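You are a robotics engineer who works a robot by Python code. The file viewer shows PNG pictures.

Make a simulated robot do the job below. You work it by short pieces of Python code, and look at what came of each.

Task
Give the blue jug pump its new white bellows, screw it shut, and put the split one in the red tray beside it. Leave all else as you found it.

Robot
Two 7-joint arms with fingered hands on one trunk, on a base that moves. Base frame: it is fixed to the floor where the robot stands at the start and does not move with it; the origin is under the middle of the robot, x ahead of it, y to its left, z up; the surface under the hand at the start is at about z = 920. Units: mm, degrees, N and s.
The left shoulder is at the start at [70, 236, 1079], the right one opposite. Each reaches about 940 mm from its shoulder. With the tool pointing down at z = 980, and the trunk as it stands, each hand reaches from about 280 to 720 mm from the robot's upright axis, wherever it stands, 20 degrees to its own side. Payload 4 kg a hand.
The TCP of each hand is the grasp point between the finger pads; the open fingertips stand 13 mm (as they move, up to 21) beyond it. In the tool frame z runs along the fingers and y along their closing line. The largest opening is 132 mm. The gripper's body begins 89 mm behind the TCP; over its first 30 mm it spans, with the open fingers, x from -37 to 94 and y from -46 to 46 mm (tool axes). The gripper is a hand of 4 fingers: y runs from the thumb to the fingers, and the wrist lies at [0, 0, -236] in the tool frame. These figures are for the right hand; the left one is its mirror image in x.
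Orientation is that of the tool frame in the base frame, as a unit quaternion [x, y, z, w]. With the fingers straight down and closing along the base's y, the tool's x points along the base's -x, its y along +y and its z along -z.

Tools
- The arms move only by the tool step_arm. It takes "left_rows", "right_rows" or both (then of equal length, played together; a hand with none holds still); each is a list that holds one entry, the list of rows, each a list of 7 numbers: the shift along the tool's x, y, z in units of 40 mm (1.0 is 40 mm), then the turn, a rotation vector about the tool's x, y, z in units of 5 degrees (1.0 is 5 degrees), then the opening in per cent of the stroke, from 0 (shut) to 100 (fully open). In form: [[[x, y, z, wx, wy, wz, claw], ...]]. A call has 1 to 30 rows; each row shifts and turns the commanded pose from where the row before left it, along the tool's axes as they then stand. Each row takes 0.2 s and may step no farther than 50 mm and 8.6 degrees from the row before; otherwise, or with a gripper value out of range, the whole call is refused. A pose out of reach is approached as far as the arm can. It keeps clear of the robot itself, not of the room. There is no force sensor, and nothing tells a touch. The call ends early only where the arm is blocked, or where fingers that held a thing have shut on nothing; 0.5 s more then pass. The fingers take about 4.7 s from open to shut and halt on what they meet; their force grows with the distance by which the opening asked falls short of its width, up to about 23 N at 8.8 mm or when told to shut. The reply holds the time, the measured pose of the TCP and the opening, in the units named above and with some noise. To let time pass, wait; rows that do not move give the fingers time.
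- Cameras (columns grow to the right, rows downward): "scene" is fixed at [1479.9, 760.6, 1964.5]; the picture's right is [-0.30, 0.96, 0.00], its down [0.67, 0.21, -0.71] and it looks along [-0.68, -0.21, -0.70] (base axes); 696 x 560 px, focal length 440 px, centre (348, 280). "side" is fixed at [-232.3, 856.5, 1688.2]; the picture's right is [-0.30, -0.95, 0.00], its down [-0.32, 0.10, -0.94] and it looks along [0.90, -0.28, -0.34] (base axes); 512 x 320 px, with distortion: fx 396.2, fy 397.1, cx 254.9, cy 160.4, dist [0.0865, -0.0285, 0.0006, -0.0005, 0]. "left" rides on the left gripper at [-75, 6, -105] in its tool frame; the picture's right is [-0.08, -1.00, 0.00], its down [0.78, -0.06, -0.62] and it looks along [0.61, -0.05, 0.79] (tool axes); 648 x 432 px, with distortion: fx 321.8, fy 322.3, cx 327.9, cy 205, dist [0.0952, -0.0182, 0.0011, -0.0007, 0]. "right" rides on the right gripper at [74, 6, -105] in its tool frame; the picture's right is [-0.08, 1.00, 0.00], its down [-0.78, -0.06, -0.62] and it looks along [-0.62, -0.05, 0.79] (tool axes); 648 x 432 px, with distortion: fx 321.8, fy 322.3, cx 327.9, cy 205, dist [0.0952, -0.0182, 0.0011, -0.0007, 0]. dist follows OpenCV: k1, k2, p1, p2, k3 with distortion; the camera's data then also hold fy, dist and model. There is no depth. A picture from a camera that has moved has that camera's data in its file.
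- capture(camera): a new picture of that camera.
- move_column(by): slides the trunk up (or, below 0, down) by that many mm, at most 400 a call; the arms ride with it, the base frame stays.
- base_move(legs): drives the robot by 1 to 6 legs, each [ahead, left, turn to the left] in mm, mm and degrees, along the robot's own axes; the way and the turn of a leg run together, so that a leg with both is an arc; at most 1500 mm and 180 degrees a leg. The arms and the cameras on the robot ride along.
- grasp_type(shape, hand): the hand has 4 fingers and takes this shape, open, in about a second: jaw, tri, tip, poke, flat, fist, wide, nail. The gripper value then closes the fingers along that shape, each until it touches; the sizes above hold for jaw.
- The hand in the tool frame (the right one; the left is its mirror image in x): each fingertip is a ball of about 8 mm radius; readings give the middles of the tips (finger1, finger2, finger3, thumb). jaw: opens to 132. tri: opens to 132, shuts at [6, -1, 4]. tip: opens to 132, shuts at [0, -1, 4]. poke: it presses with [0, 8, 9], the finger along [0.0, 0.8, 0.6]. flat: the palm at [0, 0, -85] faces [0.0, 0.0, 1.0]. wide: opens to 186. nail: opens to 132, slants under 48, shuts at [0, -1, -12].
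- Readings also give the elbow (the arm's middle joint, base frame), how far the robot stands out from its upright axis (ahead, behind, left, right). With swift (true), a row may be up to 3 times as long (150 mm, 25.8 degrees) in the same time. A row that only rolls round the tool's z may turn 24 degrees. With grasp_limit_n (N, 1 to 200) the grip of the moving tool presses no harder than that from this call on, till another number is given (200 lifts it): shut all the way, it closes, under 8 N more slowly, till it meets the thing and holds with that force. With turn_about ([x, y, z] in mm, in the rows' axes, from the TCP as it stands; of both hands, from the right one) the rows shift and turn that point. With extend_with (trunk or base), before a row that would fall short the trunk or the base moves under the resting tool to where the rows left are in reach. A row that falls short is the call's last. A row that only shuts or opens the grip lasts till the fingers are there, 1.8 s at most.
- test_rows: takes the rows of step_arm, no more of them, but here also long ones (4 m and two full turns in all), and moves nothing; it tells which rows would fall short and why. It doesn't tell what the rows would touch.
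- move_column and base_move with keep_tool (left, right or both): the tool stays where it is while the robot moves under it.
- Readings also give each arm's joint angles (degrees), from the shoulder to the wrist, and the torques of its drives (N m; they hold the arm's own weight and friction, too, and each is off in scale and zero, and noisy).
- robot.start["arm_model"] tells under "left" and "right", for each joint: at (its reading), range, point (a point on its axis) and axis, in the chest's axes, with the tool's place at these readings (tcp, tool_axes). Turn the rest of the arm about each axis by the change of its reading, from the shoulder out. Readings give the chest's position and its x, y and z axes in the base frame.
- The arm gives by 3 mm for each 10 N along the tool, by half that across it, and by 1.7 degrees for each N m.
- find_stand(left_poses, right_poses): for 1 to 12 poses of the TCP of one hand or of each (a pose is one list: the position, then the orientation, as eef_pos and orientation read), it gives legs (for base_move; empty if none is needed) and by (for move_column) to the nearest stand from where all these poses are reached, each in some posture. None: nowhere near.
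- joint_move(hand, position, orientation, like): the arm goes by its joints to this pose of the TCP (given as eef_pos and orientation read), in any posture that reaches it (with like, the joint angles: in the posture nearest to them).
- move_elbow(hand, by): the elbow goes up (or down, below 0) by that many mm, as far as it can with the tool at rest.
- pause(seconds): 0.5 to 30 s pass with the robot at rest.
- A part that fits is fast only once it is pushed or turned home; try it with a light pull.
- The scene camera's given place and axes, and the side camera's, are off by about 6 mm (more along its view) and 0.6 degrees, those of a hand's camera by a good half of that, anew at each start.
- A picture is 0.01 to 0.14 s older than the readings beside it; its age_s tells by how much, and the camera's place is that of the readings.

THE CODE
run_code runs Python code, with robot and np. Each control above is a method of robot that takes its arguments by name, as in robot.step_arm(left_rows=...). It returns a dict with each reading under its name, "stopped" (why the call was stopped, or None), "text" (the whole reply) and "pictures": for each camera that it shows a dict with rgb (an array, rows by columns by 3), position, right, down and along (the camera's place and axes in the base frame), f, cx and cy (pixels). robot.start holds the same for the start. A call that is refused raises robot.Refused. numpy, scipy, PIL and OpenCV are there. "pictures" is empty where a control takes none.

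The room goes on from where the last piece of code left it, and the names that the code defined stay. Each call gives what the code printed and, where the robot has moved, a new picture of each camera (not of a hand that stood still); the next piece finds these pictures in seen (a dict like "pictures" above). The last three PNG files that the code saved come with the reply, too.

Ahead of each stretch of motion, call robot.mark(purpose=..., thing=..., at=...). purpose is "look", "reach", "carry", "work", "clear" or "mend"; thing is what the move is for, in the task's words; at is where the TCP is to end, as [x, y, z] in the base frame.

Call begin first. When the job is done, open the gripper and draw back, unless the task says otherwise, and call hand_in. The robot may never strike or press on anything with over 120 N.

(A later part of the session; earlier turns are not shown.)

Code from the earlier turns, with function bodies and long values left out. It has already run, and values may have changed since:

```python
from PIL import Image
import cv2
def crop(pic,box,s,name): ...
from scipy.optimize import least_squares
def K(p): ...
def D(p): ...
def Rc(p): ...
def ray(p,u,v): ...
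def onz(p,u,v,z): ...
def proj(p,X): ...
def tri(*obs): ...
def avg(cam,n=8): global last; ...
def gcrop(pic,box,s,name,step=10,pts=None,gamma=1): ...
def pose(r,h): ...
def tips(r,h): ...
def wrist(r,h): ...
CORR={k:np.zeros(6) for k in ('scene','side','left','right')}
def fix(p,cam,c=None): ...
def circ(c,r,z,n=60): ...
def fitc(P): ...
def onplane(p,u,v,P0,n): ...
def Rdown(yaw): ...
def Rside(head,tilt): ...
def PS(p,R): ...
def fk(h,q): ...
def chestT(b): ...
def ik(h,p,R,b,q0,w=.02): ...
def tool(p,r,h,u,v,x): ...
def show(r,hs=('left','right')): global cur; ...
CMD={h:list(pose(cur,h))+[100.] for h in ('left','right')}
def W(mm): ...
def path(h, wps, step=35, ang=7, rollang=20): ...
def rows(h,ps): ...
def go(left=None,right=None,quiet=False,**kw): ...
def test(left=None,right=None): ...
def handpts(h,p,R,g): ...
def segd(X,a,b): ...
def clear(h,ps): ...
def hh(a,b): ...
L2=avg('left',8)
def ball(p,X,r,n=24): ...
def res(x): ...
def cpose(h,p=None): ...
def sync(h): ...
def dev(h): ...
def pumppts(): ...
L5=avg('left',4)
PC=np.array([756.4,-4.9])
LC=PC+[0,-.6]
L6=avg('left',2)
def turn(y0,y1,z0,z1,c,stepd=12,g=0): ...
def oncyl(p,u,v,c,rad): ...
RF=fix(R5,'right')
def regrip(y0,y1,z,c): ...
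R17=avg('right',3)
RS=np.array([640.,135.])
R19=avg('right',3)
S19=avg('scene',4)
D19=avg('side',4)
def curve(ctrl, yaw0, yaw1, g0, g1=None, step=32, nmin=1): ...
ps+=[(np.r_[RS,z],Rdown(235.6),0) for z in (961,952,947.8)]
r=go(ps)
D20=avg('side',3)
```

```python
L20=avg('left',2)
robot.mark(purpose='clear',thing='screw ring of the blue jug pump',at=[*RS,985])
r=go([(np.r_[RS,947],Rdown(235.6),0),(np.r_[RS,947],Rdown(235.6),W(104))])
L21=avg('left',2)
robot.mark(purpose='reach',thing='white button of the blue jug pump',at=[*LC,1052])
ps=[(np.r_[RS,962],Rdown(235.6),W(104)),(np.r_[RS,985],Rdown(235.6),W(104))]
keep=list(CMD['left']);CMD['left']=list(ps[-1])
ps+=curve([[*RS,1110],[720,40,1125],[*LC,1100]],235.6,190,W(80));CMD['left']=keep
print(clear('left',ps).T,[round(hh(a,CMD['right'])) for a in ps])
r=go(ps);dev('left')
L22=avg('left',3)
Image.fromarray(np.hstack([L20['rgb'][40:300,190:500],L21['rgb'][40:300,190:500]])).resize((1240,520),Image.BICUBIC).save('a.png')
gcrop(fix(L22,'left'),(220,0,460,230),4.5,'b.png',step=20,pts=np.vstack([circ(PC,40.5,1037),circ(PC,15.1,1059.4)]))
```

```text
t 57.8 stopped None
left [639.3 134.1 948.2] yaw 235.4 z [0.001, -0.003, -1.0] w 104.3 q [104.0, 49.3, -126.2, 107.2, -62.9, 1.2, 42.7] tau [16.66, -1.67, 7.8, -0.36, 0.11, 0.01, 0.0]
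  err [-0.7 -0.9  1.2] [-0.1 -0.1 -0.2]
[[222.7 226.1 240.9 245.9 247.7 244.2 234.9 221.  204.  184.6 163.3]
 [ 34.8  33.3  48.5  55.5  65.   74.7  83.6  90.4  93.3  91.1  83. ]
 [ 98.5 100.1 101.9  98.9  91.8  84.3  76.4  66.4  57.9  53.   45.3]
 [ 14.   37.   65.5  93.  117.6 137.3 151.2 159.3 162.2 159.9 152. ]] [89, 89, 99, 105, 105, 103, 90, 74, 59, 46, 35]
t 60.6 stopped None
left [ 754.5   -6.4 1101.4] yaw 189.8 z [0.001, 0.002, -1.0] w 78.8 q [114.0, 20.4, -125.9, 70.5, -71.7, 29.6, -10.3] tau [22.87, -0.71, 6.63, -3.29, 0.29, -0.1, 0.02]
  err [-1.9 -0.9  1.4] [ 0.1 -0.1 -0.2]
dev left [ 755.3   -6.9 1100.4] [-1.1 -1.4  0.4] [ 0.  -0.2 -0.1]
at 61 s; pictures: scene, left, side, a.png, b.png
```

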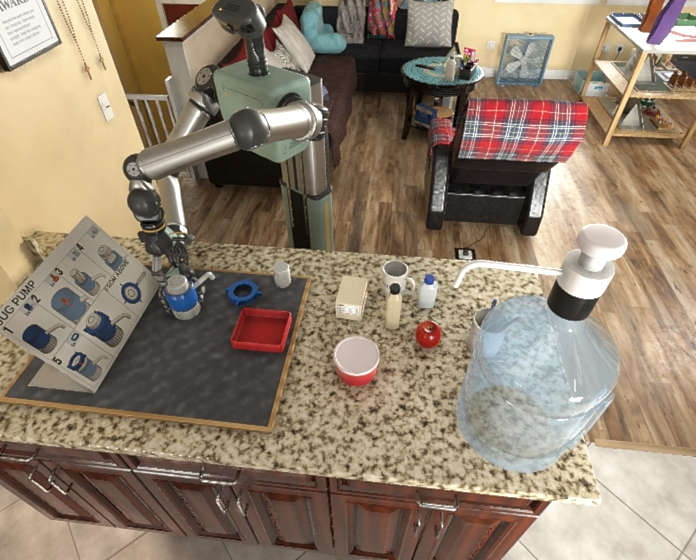

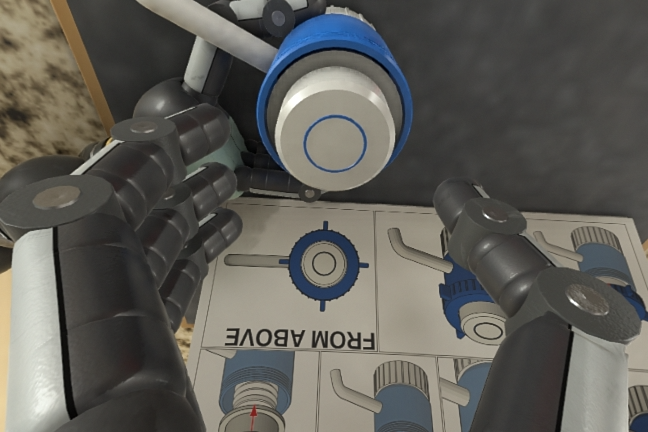

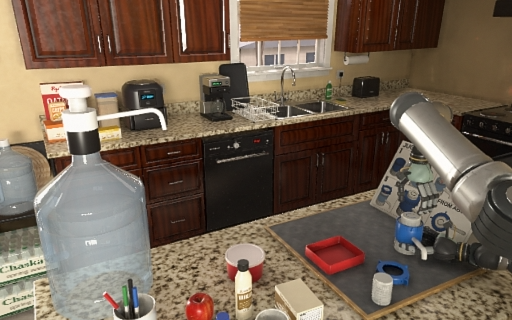

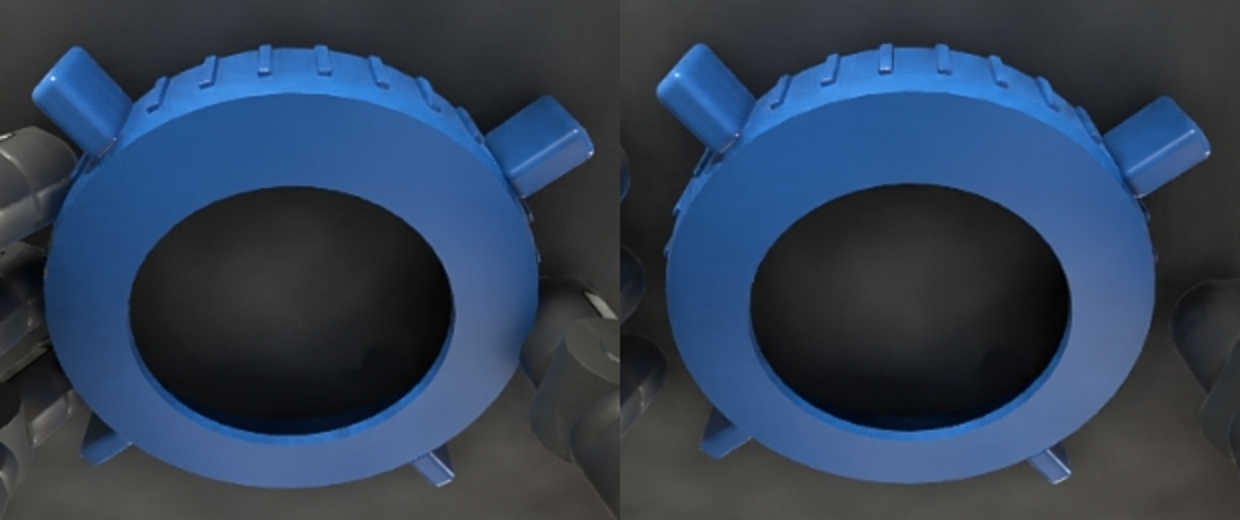

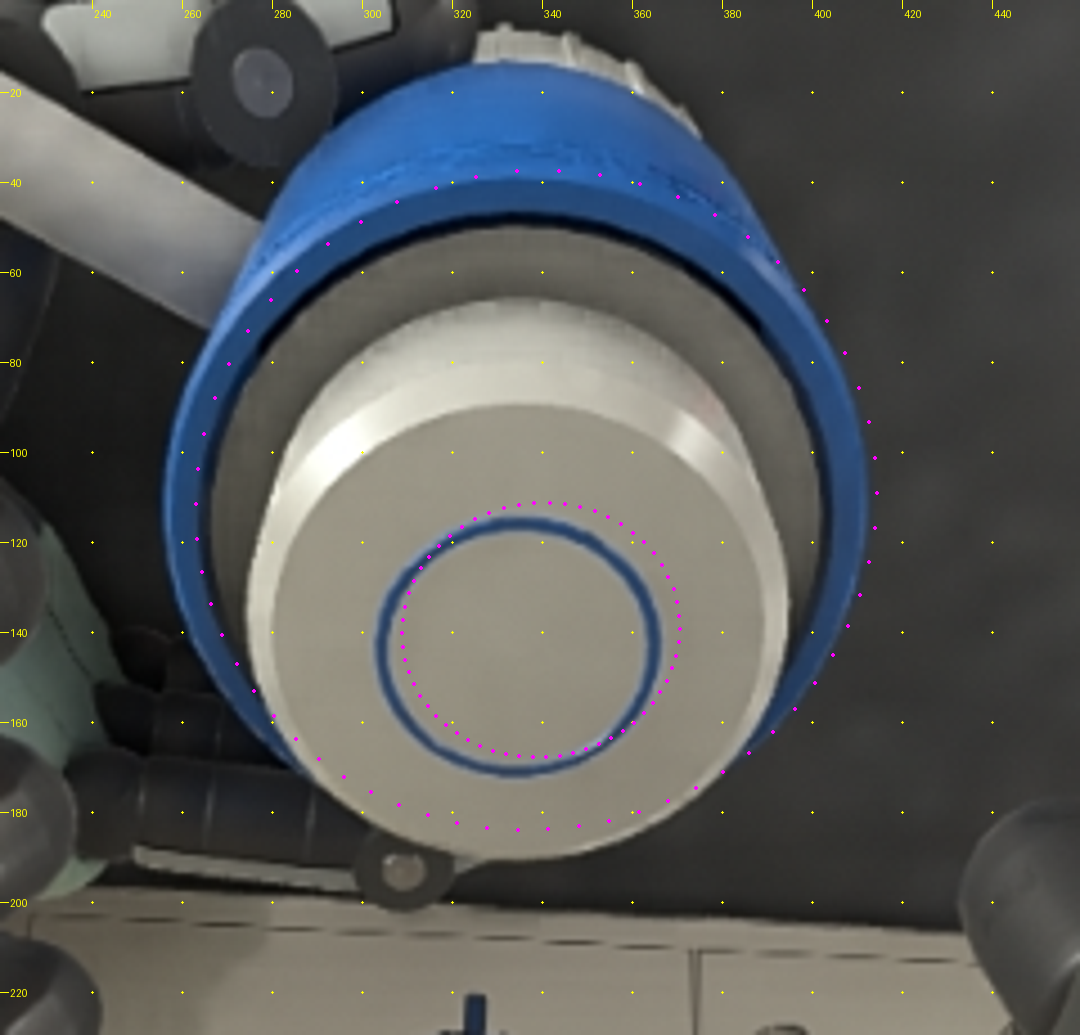

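```python
def lcam(pic,p=None,R=None,c=None):
    p=CMD['left'][0] if p is None else np.array(p,float);R=CMD['left'][1] if R is None else R
    al=np.array([.6153,-.0468,.787]);al/=np.linalg.norm(al)
    rt=np.array([-.0772,-.997,0]);rt-=al*(rt@al);rt/=np.linalg.norm(rt)
    Rm=cpose('left',pic)[1]
    q=dict(pic);q['position']=p+Rm.apply([-75.3,6,-104.8])+[0,0,.8]
    return fix(q,'left',c)
def mark_px(pic,u,v,rad):
    a=pic['rgb'].astype(float);vv,uu=np.mgrid[:432,:648]
    m=((a[...,2]-a[...,0])>15)&(np.hypot(uu-u,vv-v)<rad)
    return np.c_[uu[m],vv[m]].astype(float)
def back(p,uv,z):
    x=cv2.undistortPoints(np.array(uv,float)[:,None],K(p),D(p))[:,0];d=np.c_[x,np.ones(len(x))]@Rc(p)
    return p['position']+d*((z-p['position'][2])/d[:,2])[:,None]
obs=[(L2,[755.2,-6.8,1150],mark_px(L2,330.5,106,33)),(L5,[756.2,-5.3,1095],mark_px(L5,338,150,42)),(L6,[*LC,1035],mark_px(L6,337,235,52)),(L22,[*LC,1100],mark_px(L22,334.5,143,38))]
for pic,p,uv in obs: print(fitc(back(lcam(pic,p),uv,1059.4)))
c0=CORR['left'].copy()
def res(x):
    r=list((x[:6]-c0)/np.array([2,2,3,.15,.15,.15]))+[(x[8]-1059.4)/1]
    for pic,p,uv in obs:
        X=back(lcam(pic,p,c=x[:6]),uv,x[8]); r+=list((np.linalg.norm(X[:,:2]-x[6:8],axis=1)-x[9])/np.sqrt(len(X))/.25)
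    return np.array(r)
s=least_squares(res,np.r_[c0,PC,1059.4,15]);print(np.round(s.x,2).tolist())
for pic,p,uv in obs: print(fitc(back(lcam(pic,p,c=s.x[:6]),uv,s.x[8])))
CL=s.x[:6].copy()
```

```text
(array([756.1,  -4.2,  15. ]), np.float64(1.006971002059922))
(array([754.8,  -4.4,  15.1]), np.float64(0.9289647696544332))
(array([756.1,  -3.3,  14.9]), np.float64(0.9152587070068581))
(array([755.7,  -6.2,  15. ]), np.float64(1.0135713611367638))
[-3.13, -1.43, 2.29, -0.05, 0.15, -0.04, 755.89, -5.15, 1059.53, 14.89]
(array([756.2,  -5.1,  14.9]), np.float64(1.0026260238088334))
(array([755. ,  -5.5,  15. ]), np.float64(0.9265373745624537))
(array([756.5,  -4.8,  14.7]), np.float64(0.9050643384007593))
(array([755.9,  -5.2,  14.9]), np.float64(1.0039834868622073))
at 61 s; pictures: none, as the robot has not moved
```

```python
CORR['left']=CL;PC=np.array([755.9,-5.2]);LC=np.array([756.0,-5.0])
r=go(path('left',[([*LC,1062],None,W(76),20),([*LC,1051.5],None,W(76),11)]));dev('left')
r=go(path('left',[(None,None,0)]));print(r['left_fingertips'])
L23=avg('left',3);R23=avg('right',2)
BS=np.array([835.,100.])
robot.mark(purpose='carry',thing='white button of the blue jug pump',at=[*BS,960])
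r=go(path('left',[([*LC,1060],None,0,3),([*LC,1075],None,0,7.5)]));print(r['right_joint torques'],r['right_eef_pos'])
L24=avg('left',3);R24=avg('right',2)
Image.fromarray(np.vstack([R23['rgb'][:340],R24['rgb'][:340]])).resize((972,1020),Image.BICUBIC).save('a.png')
Image.fromarray(L23['rgb']).save('b.png')
```

```text
t 61.7 stopped None
left [ 754.6   -3.2 1052.5] yaw 189.8 z [0.001, 0.002, -1.0] w 76.5 q [109.2, 21.2, -125.8, 70.8, -68.3, 25.8, -9.2] tau [22.41, -0.48, 6.53, -3.33, 0.2, 0.0, 0.06]
  err [-1.4  1.8  1. ] [ 0.1 -0.1 -0.2]
dev left [ 756.8   -6.1 1053.2] [ 0.8 -1.1  1.7] [ 0.  -0.2 -0. ]
t 63.9 stopped None
left [ 754.6   -3.7 1052.5] yaw 189.8 z [0.001, 0.002, -1.0] w 48.2 q [109.1, 21.2, -125.8, 70.8, -68.3, 25.7, -9.1] tau [22.49, -0.93, 6.65, -3.37, 0.16, -0.09, 0.0]
  err [-1.4  1.3  1. ] [ 0.1 -0.1 -0.2]
[[-23.2, 25.2, 5.2], [0.4, 35.0, 5.5], [22.4, 27.0, 5.3], [0.0, -36.7, 3.1]]
t 65.3 stopped None
left [ 755.7   -5.5 1075.9] yaw 189.8 z [0.003, 0.0, -1.0] w 48.0 q [111.3, 21.0, -125.3, 70.8, -70.3, 27.2, -9.7] tau [22.47, -0.64, 6.45, -4.34, -0.01, 0.04, -0.03]
  err [-0.3 -0.5  0.9] [ 0.  -0.2 -0.2]
[16.01, -3.56, 7.78, 6.8, 1.56, 0.35, 0.06] [755.6, -4.0, 967.8]
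at 65 s; pictures: scene, left, side, a.png, b.png
```

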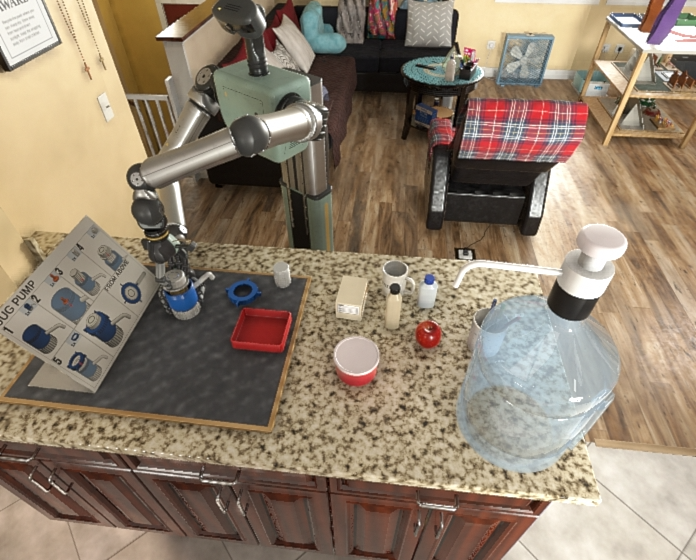

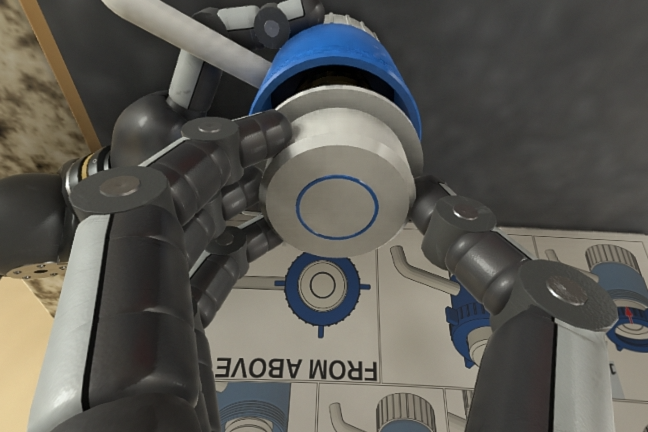

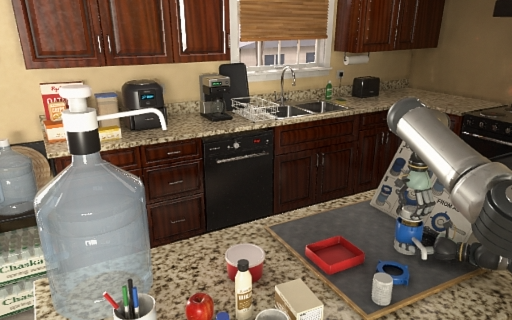

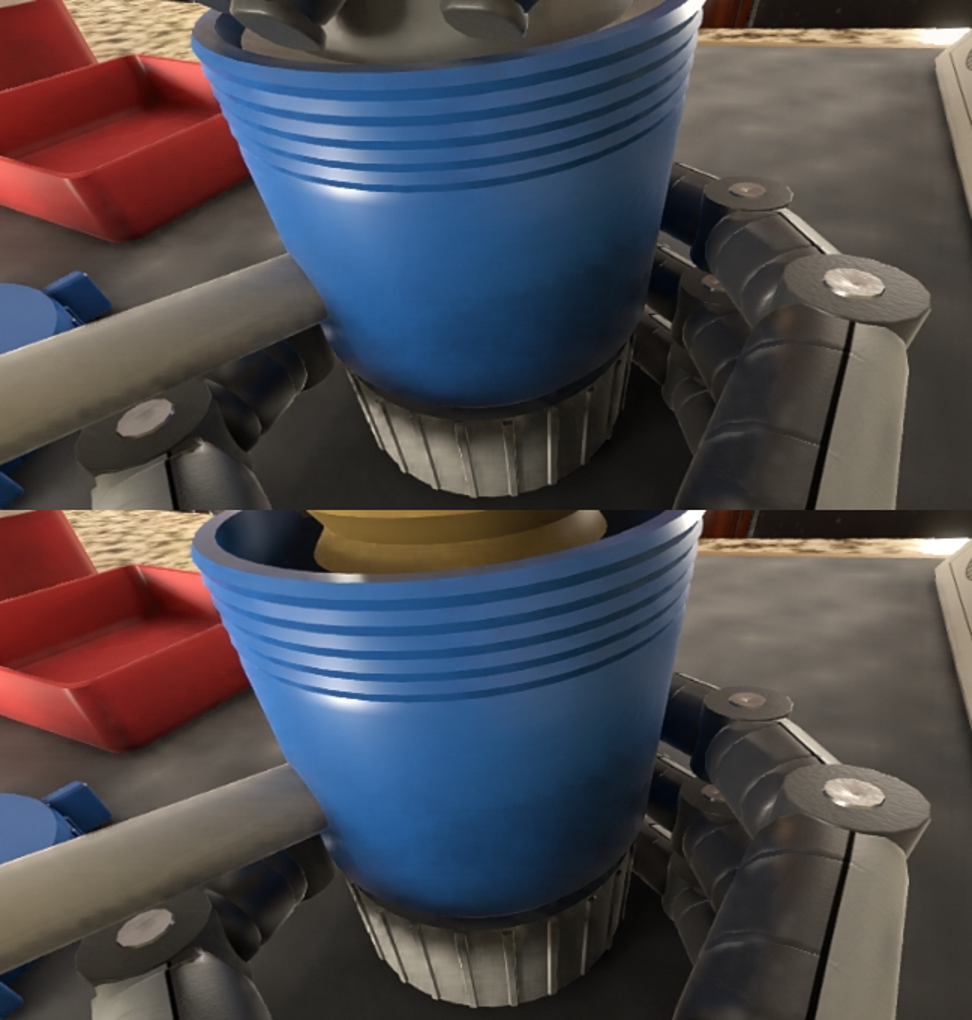

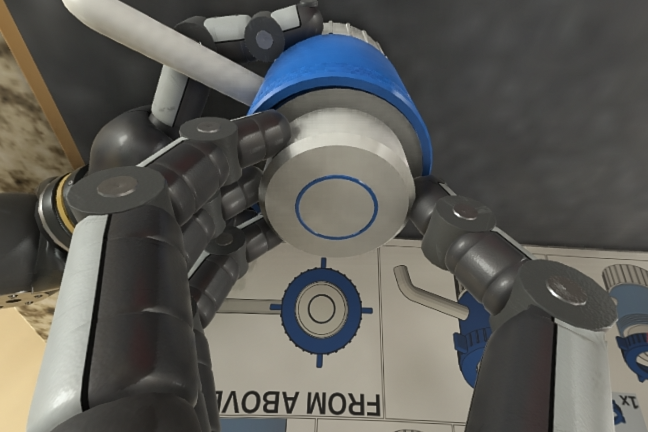

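```python
r=go(path('left',[([*LC,1106],None,0,12)]))
L25=avg('left',3);R25=avg('right',2);S25=avg('scene',5);D25=avg('side',5)
pts=np.vstack([circ(PC,41.5,1037),circ(PC,26,1056),circ(PC,37,1029+54.5)])
gcrop(fix(S25,'scene'),(150,250,225,330),10,'a.png',pts=pts)
gcrop(fix(D25,'side'),(380,190,440,265),11,'b.png',pts=pts)
Image.fromarray(np.vstack([R24['rgb'][:140],R25['rgb'][:140]])).resize((972,420),Image.BICUBIC).save('c.png')
```

```text
t 66.3 stopped None
left [ 754.8   -5.2 1106.7] yaw 189.8 z [0.003, 0.0, -1.0] w 48.0 q [115.1, 20.4, -126.6, 71.0, -71.6, 30.5, -10.1] tau [21.9, -0.6, 6.81, -3.98, 0.09, 0.04, -0.04]
  err [-1.2 -0.2  0.7] [ 0.  -0.2 -0.2]
at 66 s; pictures: scene, left, side, a.png, b.png, c.png
```

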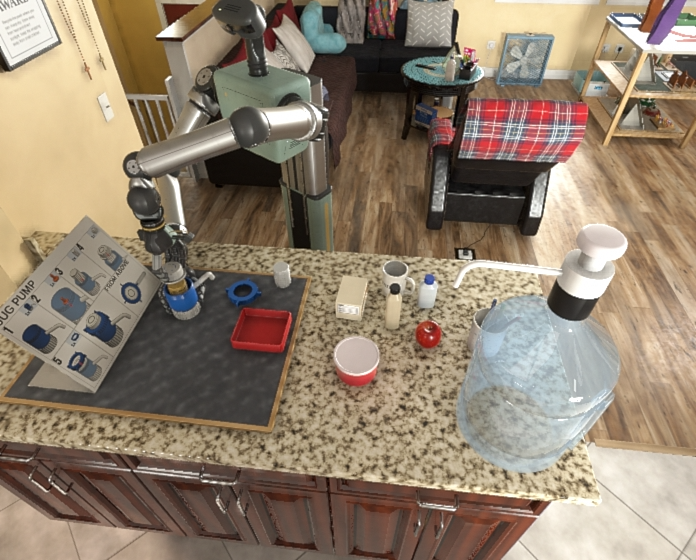

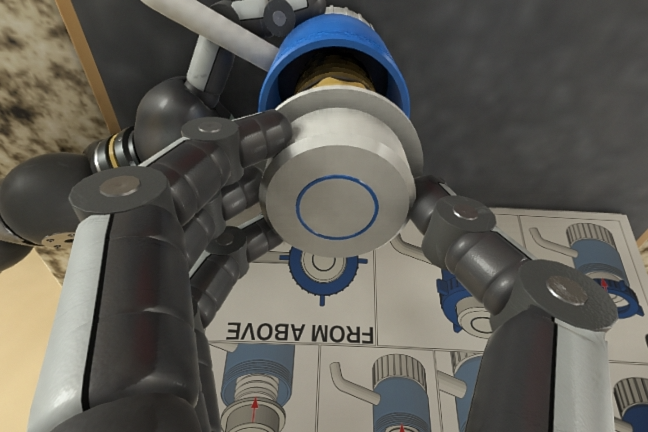

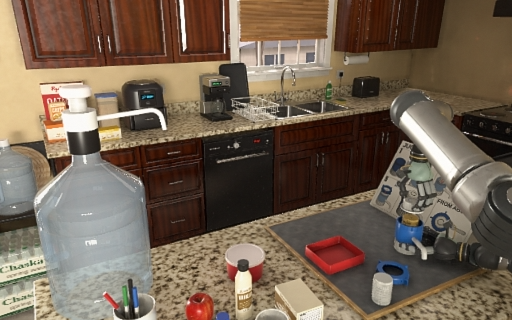

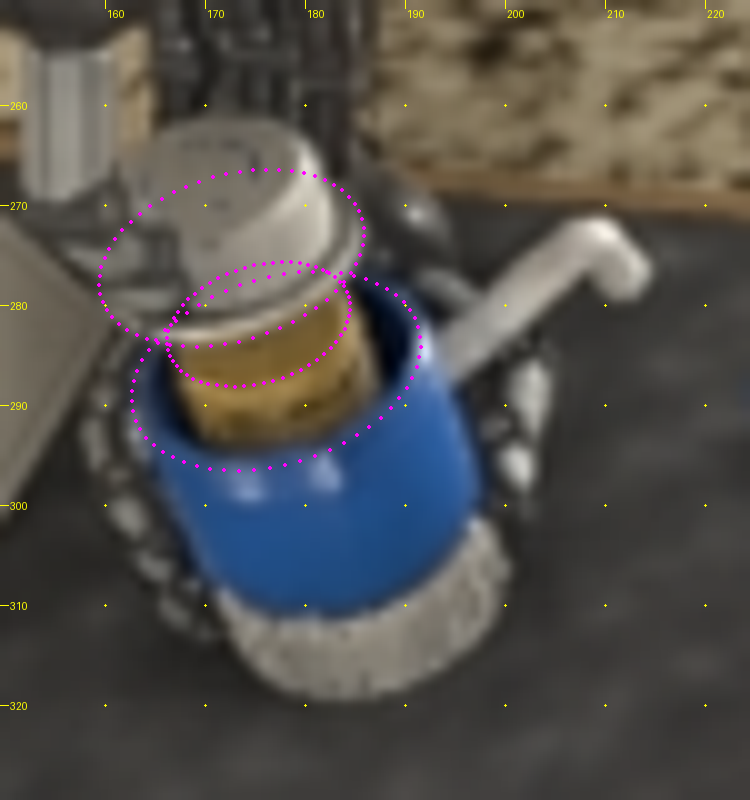

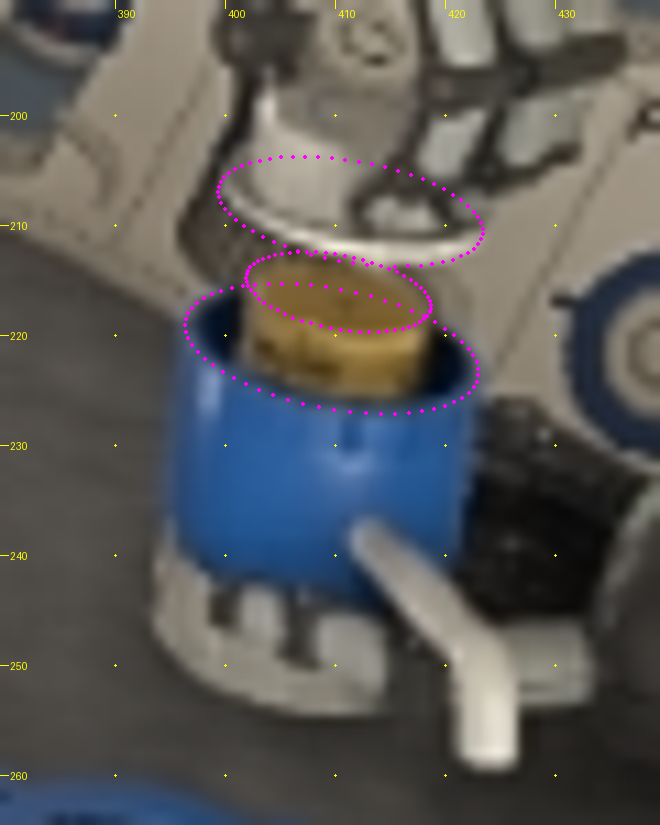

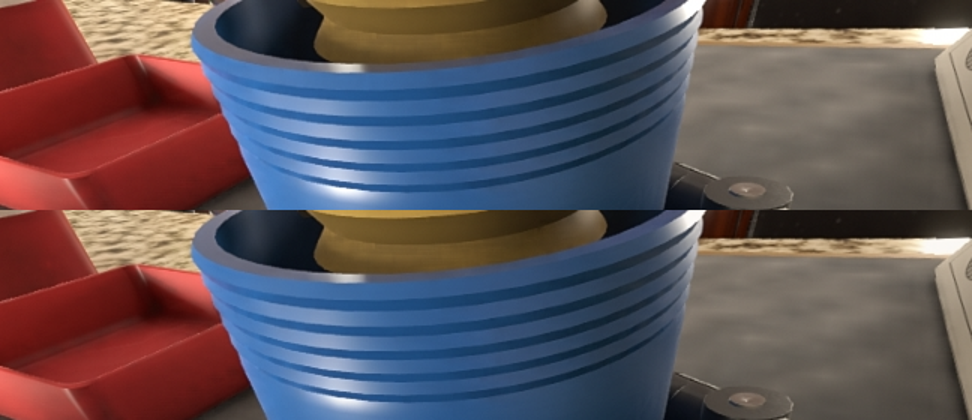

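```python
print('flange top',oncyl(lcam(L22,[756.4,-5.5,1100]),334,66,PC,30),'rim',oncyl(RF,290,46,PC,41.5))
ps=curve([[815,75,1110],[*BS,1100],[*BS,985]],190,190,0)
ps+=[(np.r_[BS,z],Rdown(190),0) for z in (970,961,956.5)]
print(clear('left',ps).T,[round(hh(a,CMD['right'])) for a in ps],[(round(np.linalg.norm(a[0][:2]-PC)),round(a[0][2]-22)) for a in ps])
r=go(ps);dev('left')
L26=avg('left',2);S26=avg('scene',3);D26=avg('side',3);R26=avg('right',2)
gcrop(fix(D26,'side'),(340,205,400,265),11,'b.png',pts=circ(BS,37,933))
gcrop(fix(S26,'scene'),(175,300,235,360),11,'a.png',pts=circ(BS,37,933))
```

```text
flange top (np.float64(1036.12), np.float64(104.7)) rim (np.float64(1037.34), np.float64(217.8))
[[185.4 203.  216.7 219.9 212.  201.3 192.7 189.9 188.7 188.2]
 [101.5 111.5 121.4 124.8 119.2 110.  103.   99.5  98.3  97.9]
 [ 51.7  50.   49.8  51.1  48.4  44.6  42.1  42.1  42.1  41.7]
 [158.7 157.  148.8 128.2  99.1  68.2  37.   22.   13.    8.5]] [92, 96, 101, 100, 93, 84, 76, 73, 71, 71] [(31, 1085), (63, 1083), (93, 1075), (115, 1054), (126, 1025), (131, 994), (132, 963), (132, 948), (132, 939), (132, 934)]
t 68.8 stopped None
left [834.5 100.  958.1] yaw 189.8 z [0.005, 0.003, -1.0] w 48.0 q [94.5, 24.1, -126.1, 46.9, -65.9, 25.5, -31.0] tau [24.37, 0.04, 5.1, -3.27, 0.15, -0.14, 0.01]
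  err [-0.5  0.   1.6] [ 0.2 -0.3 -0.2]
dev left [836.8  98.6 957.2] [ 1.8 -1.4  0.7] [ 0.1 -0.3 -0.1]
at 69 s; pictures: scene, left, side, b.png, a.png
```

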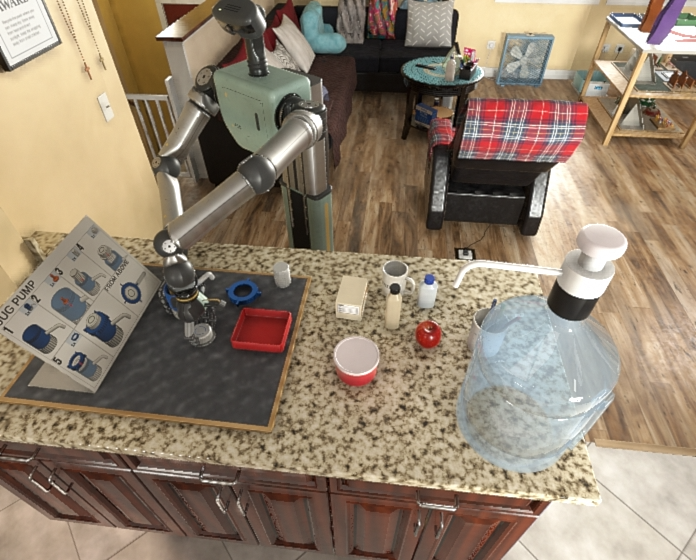

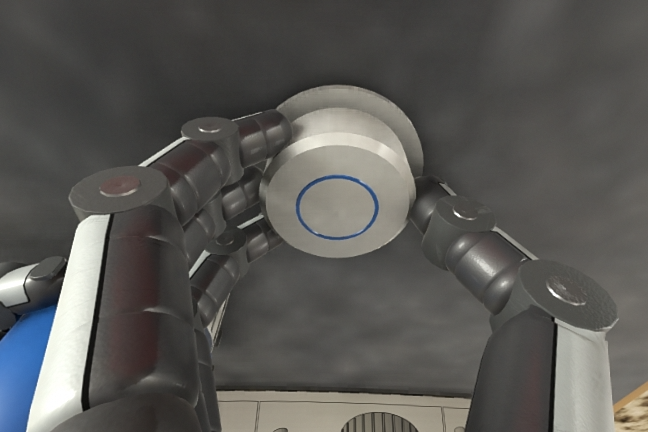

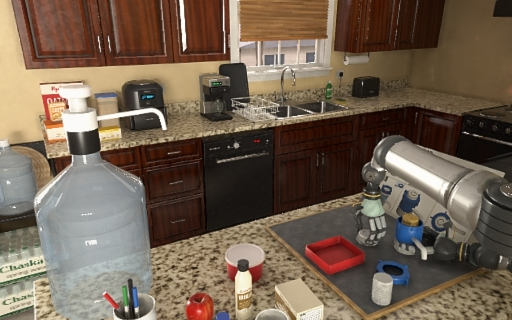

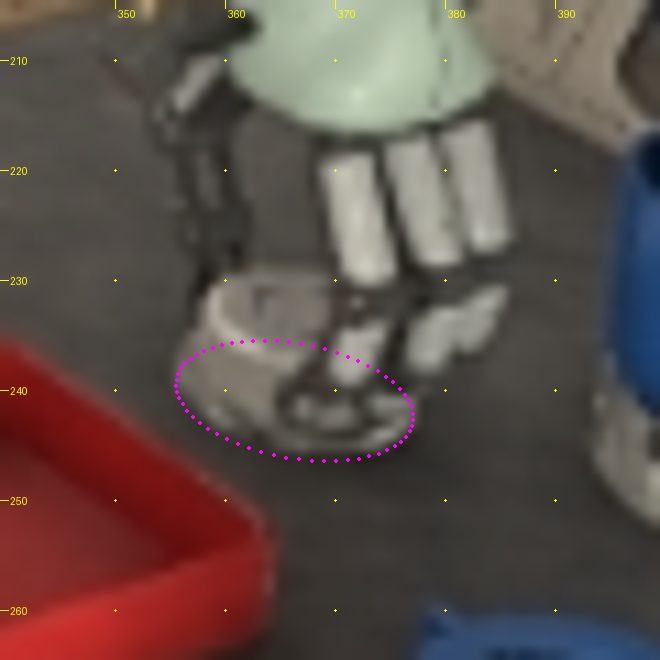

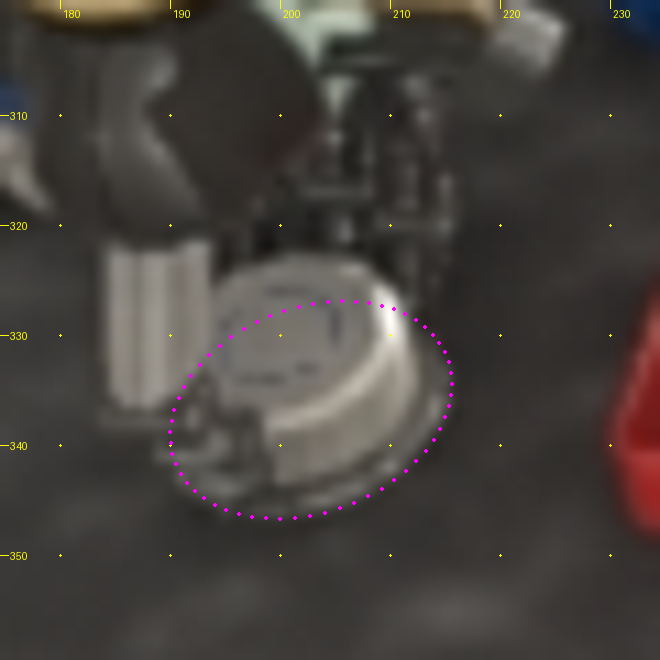

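```python
r=go([(np.r_[BS,954],Rdown(190),0)])
robot.mark(purpose='clear',thing='white button of the blue jug pump',at=[*BS,990])
r=go([(np.r_[BS,954],Rdown(190),W(72))]);print(r['left_fingertips'])
L27=avg('left',3);P27=CMD['left'][0].copy()
assert r['left_width']>66
robot.mark(purpose='reach',thing='split bellows',at=[*LC,1052])
ps=[(np.r_[BS,968],Rdown(190),W(72)),(np.r_[BS,995],Rdown(190),W(72))]
keep=list(CMD['left']);CMD['left']=list(ps[-1])
ps+=curve([[*BS,1110],[800,55,1115],[*LC,1095]],190,190,W(72));CMD['left']=keep
print(clear('left',ps).T,[(round(np.linalg.norm(a[0][:2]-PC)),round(a[0][2]-13)) for a in ps])
r=go(ps);dev('left')
L28=avg('left',4);P28=CMD['left'][0].copy()
print('button',fitc(back(lcam(L27,P27),mark_px(L27,337,207,52),962)))
gcrop(lcam(L28),(220,0,460,230),4.5,'b.png',step=20,pts=np.vstack([circ(PC,41.5,1037.3),circ(PC,26,1056)]),gamma=.7)
```

```text
t 69.5 stopped None
left [835.2  98.9 955. ] yaw 189.8 z [0.005, 0.003, -1.0] w 48.0 q [94.2, 24.1, -126.1, 46.9, -65.7, 25.3, -30.9] tau [23.36, 0.28, 5.05, -3.52, 0.0, -0.04, -0.03]
  err [ 0.2 -1.1  1. ] [ 0.2 -0.3 -0.2]
t 71.1 stopped None
left [835.  99. 955.] yaw 189.8 z [0.005, 0.003, -1.0] w 72.1 q [94.2, 24.1, -126.1, 46.9, -65.7, 25.3, -30.9] tau [23.89, 0.11, 4.31, -3.92, 0.13, -0.05, -0.03]
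  err [ 0. -1.  1.] [ 0.2 -0.3 -0.2]
[[-22.7, 43.2, 4.9], [-0.1, 44.2, 5.2], [22.6, 44.3, 4.8], [0.8, -45.8, 2.3]]
[[189.9 195.5 204.5 214.3 219.7 215.  200.6 181.8 161.3]
 [ 85.2  85.1  86.7  92.3  98.2  98.5  92.9  85.5  78.1]
 [ 32.6  32.6  31.2  26.8  32.2  43.5  49.   46.5  40. ]
 [ 20.   47.   76.7 105.9 132.5 150.5 156.  153.5 147. ]] [(132, 955), (132, 982), (130, 1012), (124, 1041), (111, 1067), (88, 1085), (59, 1091), (29, 1089), (0, 1082)]
t 73.5 stopped None
left [ 753.4   -4.3 1095.9] yaw 189.9 z [0.008, 0.001, -1.0] w 72.1 q [112.5, 21.4, -123.1, 70.8, -73.5, 27.1, -10.8] tau [21.89, -0.35, 6.87, -3.63, 0.2, 0.06, -0.02]
  err [-2.6  0.7  0.9] [ 0.  -0.5 -0.1]
dev left [ 754.5   -6.3 1095.4] [-1.5 -1.3  0.4] [ 0.2 -0.4 -0.1]
button (array([835.1,  99.3,  14.8]), np.float64(1.0843280616043014))
at 73 s; pictures: scene, left, side, b.png
```

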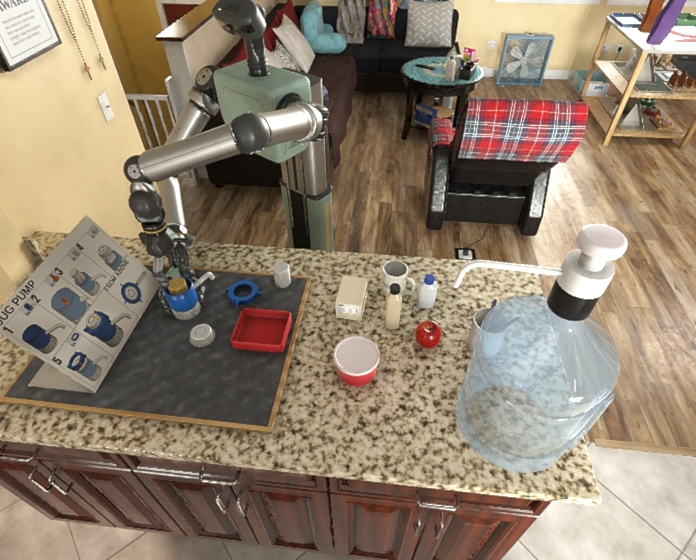

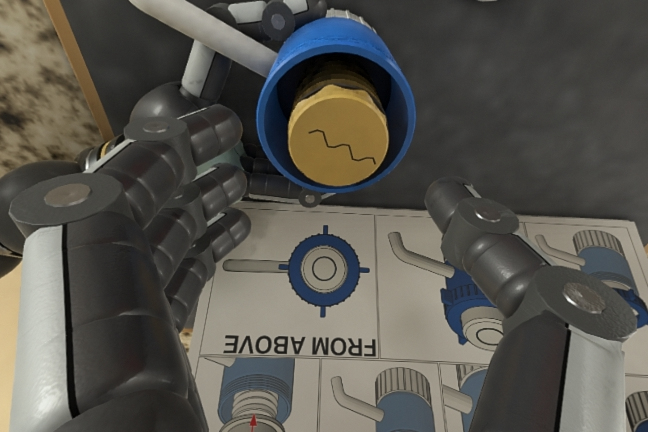

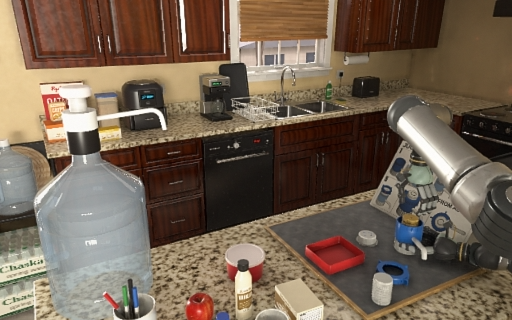

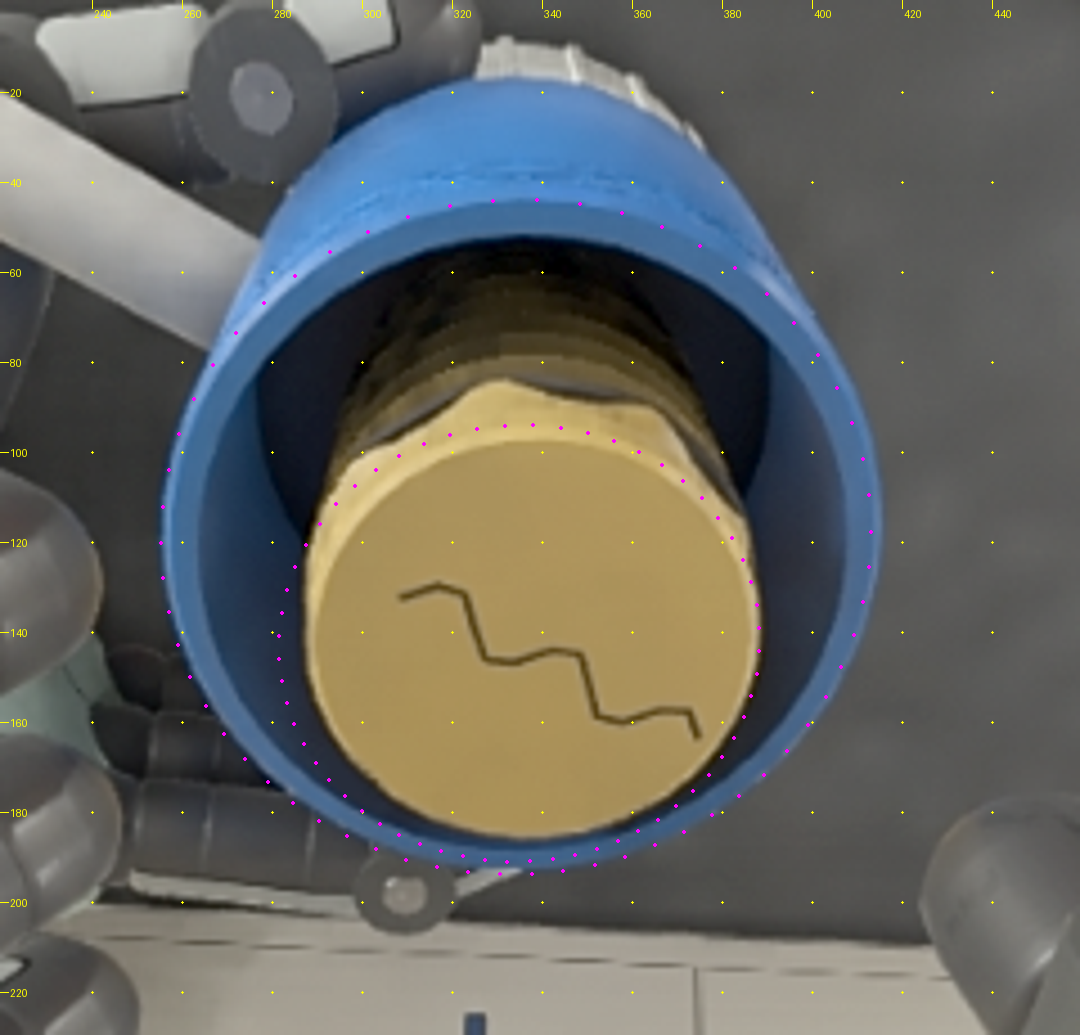

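```python
Lq=lcam(L28)
for z in (1054,1056): print(fitc(back(Lq,[(339,97),(289,143),(387.5,143),(337,185.5),(300,170),(375,172),(303,112),(373,110)],z)))
print('bore',fitc(back(Lq,[(337,52),(263.5,118),(407.5,118),(282,74),(390,74)],1037.3)))
OC=LC+[.8,.2]
r=go(path('left',[([*OC,1062],None,W(66),17),([*OC,1051.5],None,W(66),11)]))
r=go(path('left',[(None,None,0)]),grasp_limit_n=18);print(r['left_fingertips'])
L29=avg('left',3);R29=avg('right',2);st29=r
TC=np.array([770.,263.5])
robot.mark(purpose='carry',thing='split bellows',at=[*TC,1003])
r=go(path('left',[([*OC,1055.5],None,0,2)]));print(r['right_joint torques'],r['right_eef_pos'])
R30=avg('right',2)
r=go(path('left',[([*OC,1063],None,0,2.5)]));print(r['right_joint torques'],r['right_eef_pos'],r['left_fingertips'])
R31=avg('right',2)
Image.fromarray(np.vstack([R29['rgb'][:150],R30['rgb'][:150],R31['rgb'][:340]])).resize((1296,1280),Image.BICUBIC).save('a.png')
Image.fromarray(L29['rgb']).save('b.png')
```

```text
(array([757.8,  -4.9,  24.1]), np.float64(0.5414359563399813))
(array([757.4,  -3.9,  23.8]), np.float64(0.5339140245848206))
bore (array([756.4,  -4.6,  38. ]), np.float64(0.23010353663718774))
t 74.5 stopped None
left [ 754.5   -4.4 1052. ] yaw 190.0 z [0.005, 0.003, -1.0] w 63.4 q [108.0, 21.6, -123.3, 70.1, -70.3, 24.1, -10.2] tau [22.0, -0.04, 6.4, -2.92, 0.22, -0.08, 0.09]
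  err [-2.3  0.4  0.5] [ 0.2 -0.3 -0. ]
t 76.9 stopped None
left [ 754.7   -4.3 1051.9] yaw 190.0 z [0.005, 0.003, -1.0] w 41.4 q [108.0, 21.6, -123.3, 70.2, -70.2, 24.0, -10.2] tau [22.68, -1.04, 6.55, -3.3, 0.23, -0.02, 0.02]
  err [-2.1  0.5  0.4] [ 0.2 -0.3 -0. ]
[[-23.2, 22.4, 5.1], [-0.5, 33.5, 4.9], [22.6, 25.1, 4.0], [-0.1, -29.9, 3.1]]
t 77.6 stopped None
left [ 754.6   -5.5 1056.7] yaw 190.0 z [0.005, 0.003, -1.0] w 41.4 q [108.4, 21.7, -123.2, 70.2, -70.6, 24.3, -10.4] tau [22.77, -0.91, 5.97, -4.26, 0.03, -0.01, -0.03]
  err [-2.2 -0.7  1.2] [ 0.2 -0.3 -0. ]
[16.23, -3.49, 7.75, 6.81, 1.59, 0.48, 0.11] [755.6, -4.0, 967.8]
t 78.5 stopped None
left [ 755.3   -5.6 1063.4] yaw 190.0 z [0.005, 0.003, -1.0] w 41.4 q [109.1, 21.6, -123.1, 70.2, -71.3, 24.7, -10.6] tau [23.02, -0.11, 6.98, -3.22, 0.05, 0.04, -0.01]
  err [-1.5 -0.8  0.4] [ 0.2 -0.3 -0. ]
[16.13, -3.71, 7.86, 6.59, 1.61, 0.48, 0.1] [755.6, -4.0, 967.8] [[-23.2, 22.4, 5.1], [-0.5, 33.5, 4.9], [22.6, 25.1, 4.0], [-0.1, -29.9, 3.1]]
at 79 s; pictures: scene, left, side, a.png, b.png
```

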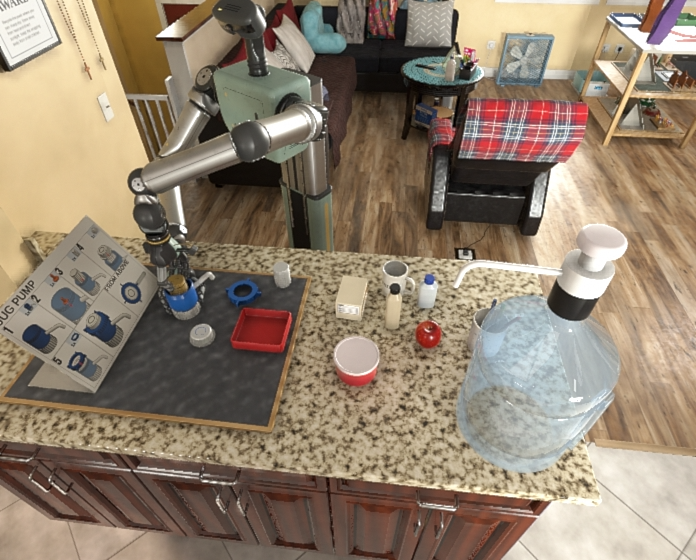

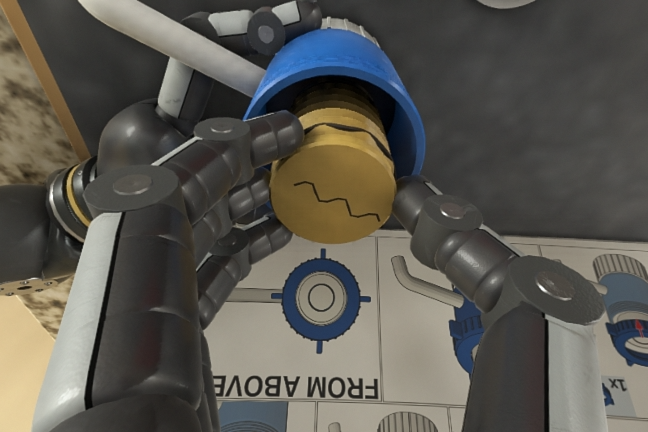

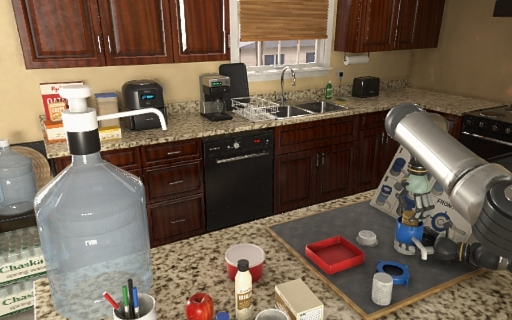

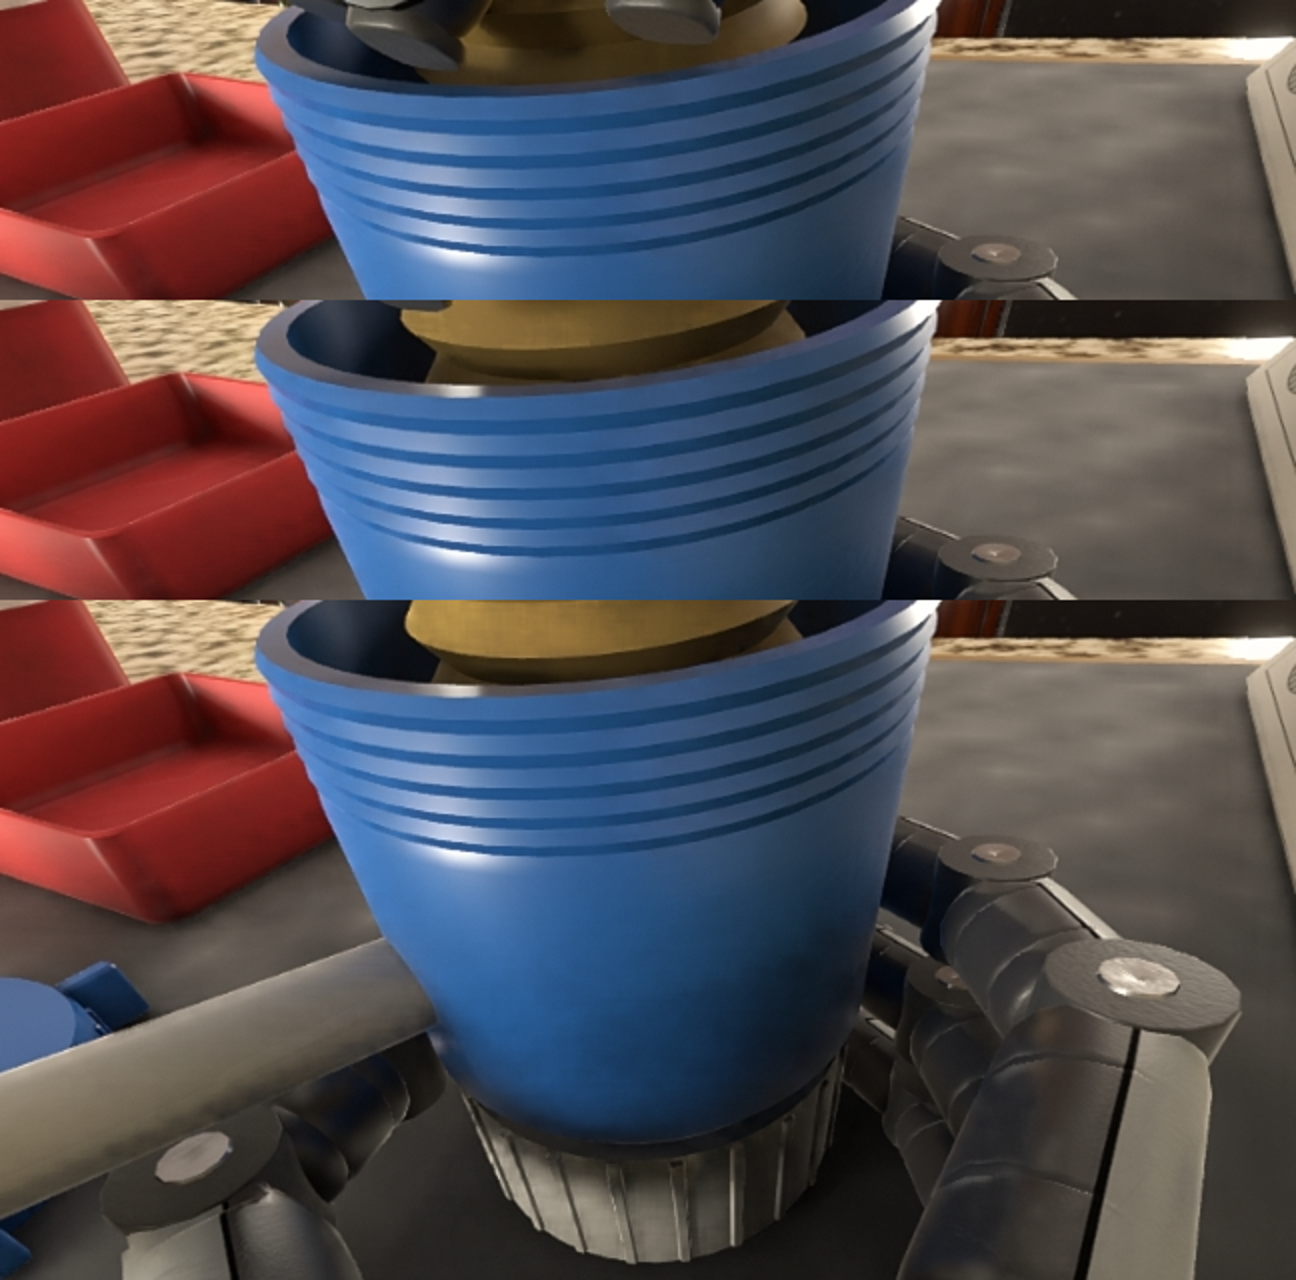

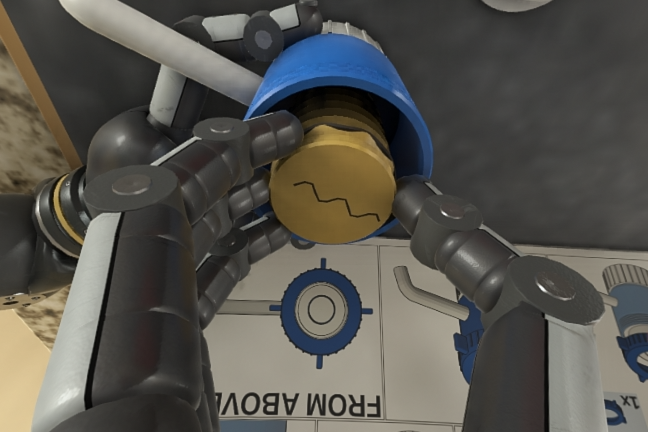

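```python
r=go(path('left',[([*OC,1085],None,0,8),([*OC,1142],None,0,20)]))
L32=avg('left',6);S32=avg('scene',4);D32=avg('side',4)
pts=np.vstack([circ(PC,41.5,1037),circ(PC,25,1142-66.5)])
gcrop(fix(S32,'scene'),(140,240,215,320),10,'a.png',pts=pts)
gcrop(fix(D32,'side'),(380,180,440,255),11,'b.png',pts=pts)
gcrop(lcam(L32),(250,0,420,130),7,'c.png',step=20,pts=np.vstack([circ(PC,25,985,24),[[*PC,985]]]),gamma=.5)
```

```text
t 80.3 stopped None
left [ 755.5   -6.3 1142.8] yaw 190.0 z [0.005, 0.003, -1.0] w 41.4 q [118.2, 19.5, -126.5, 69.6, -74.6, 33.3, -12.0] tau [21.74, -0.49, 6.26, -4.63, 0.05, -0.1, 0.0]
  err [-1.3 -1.5  0.8] [ 0.2 -0.3 -0. ]
at 80 s; pictures: scene, left, side, a.png, b.png, c.png
```

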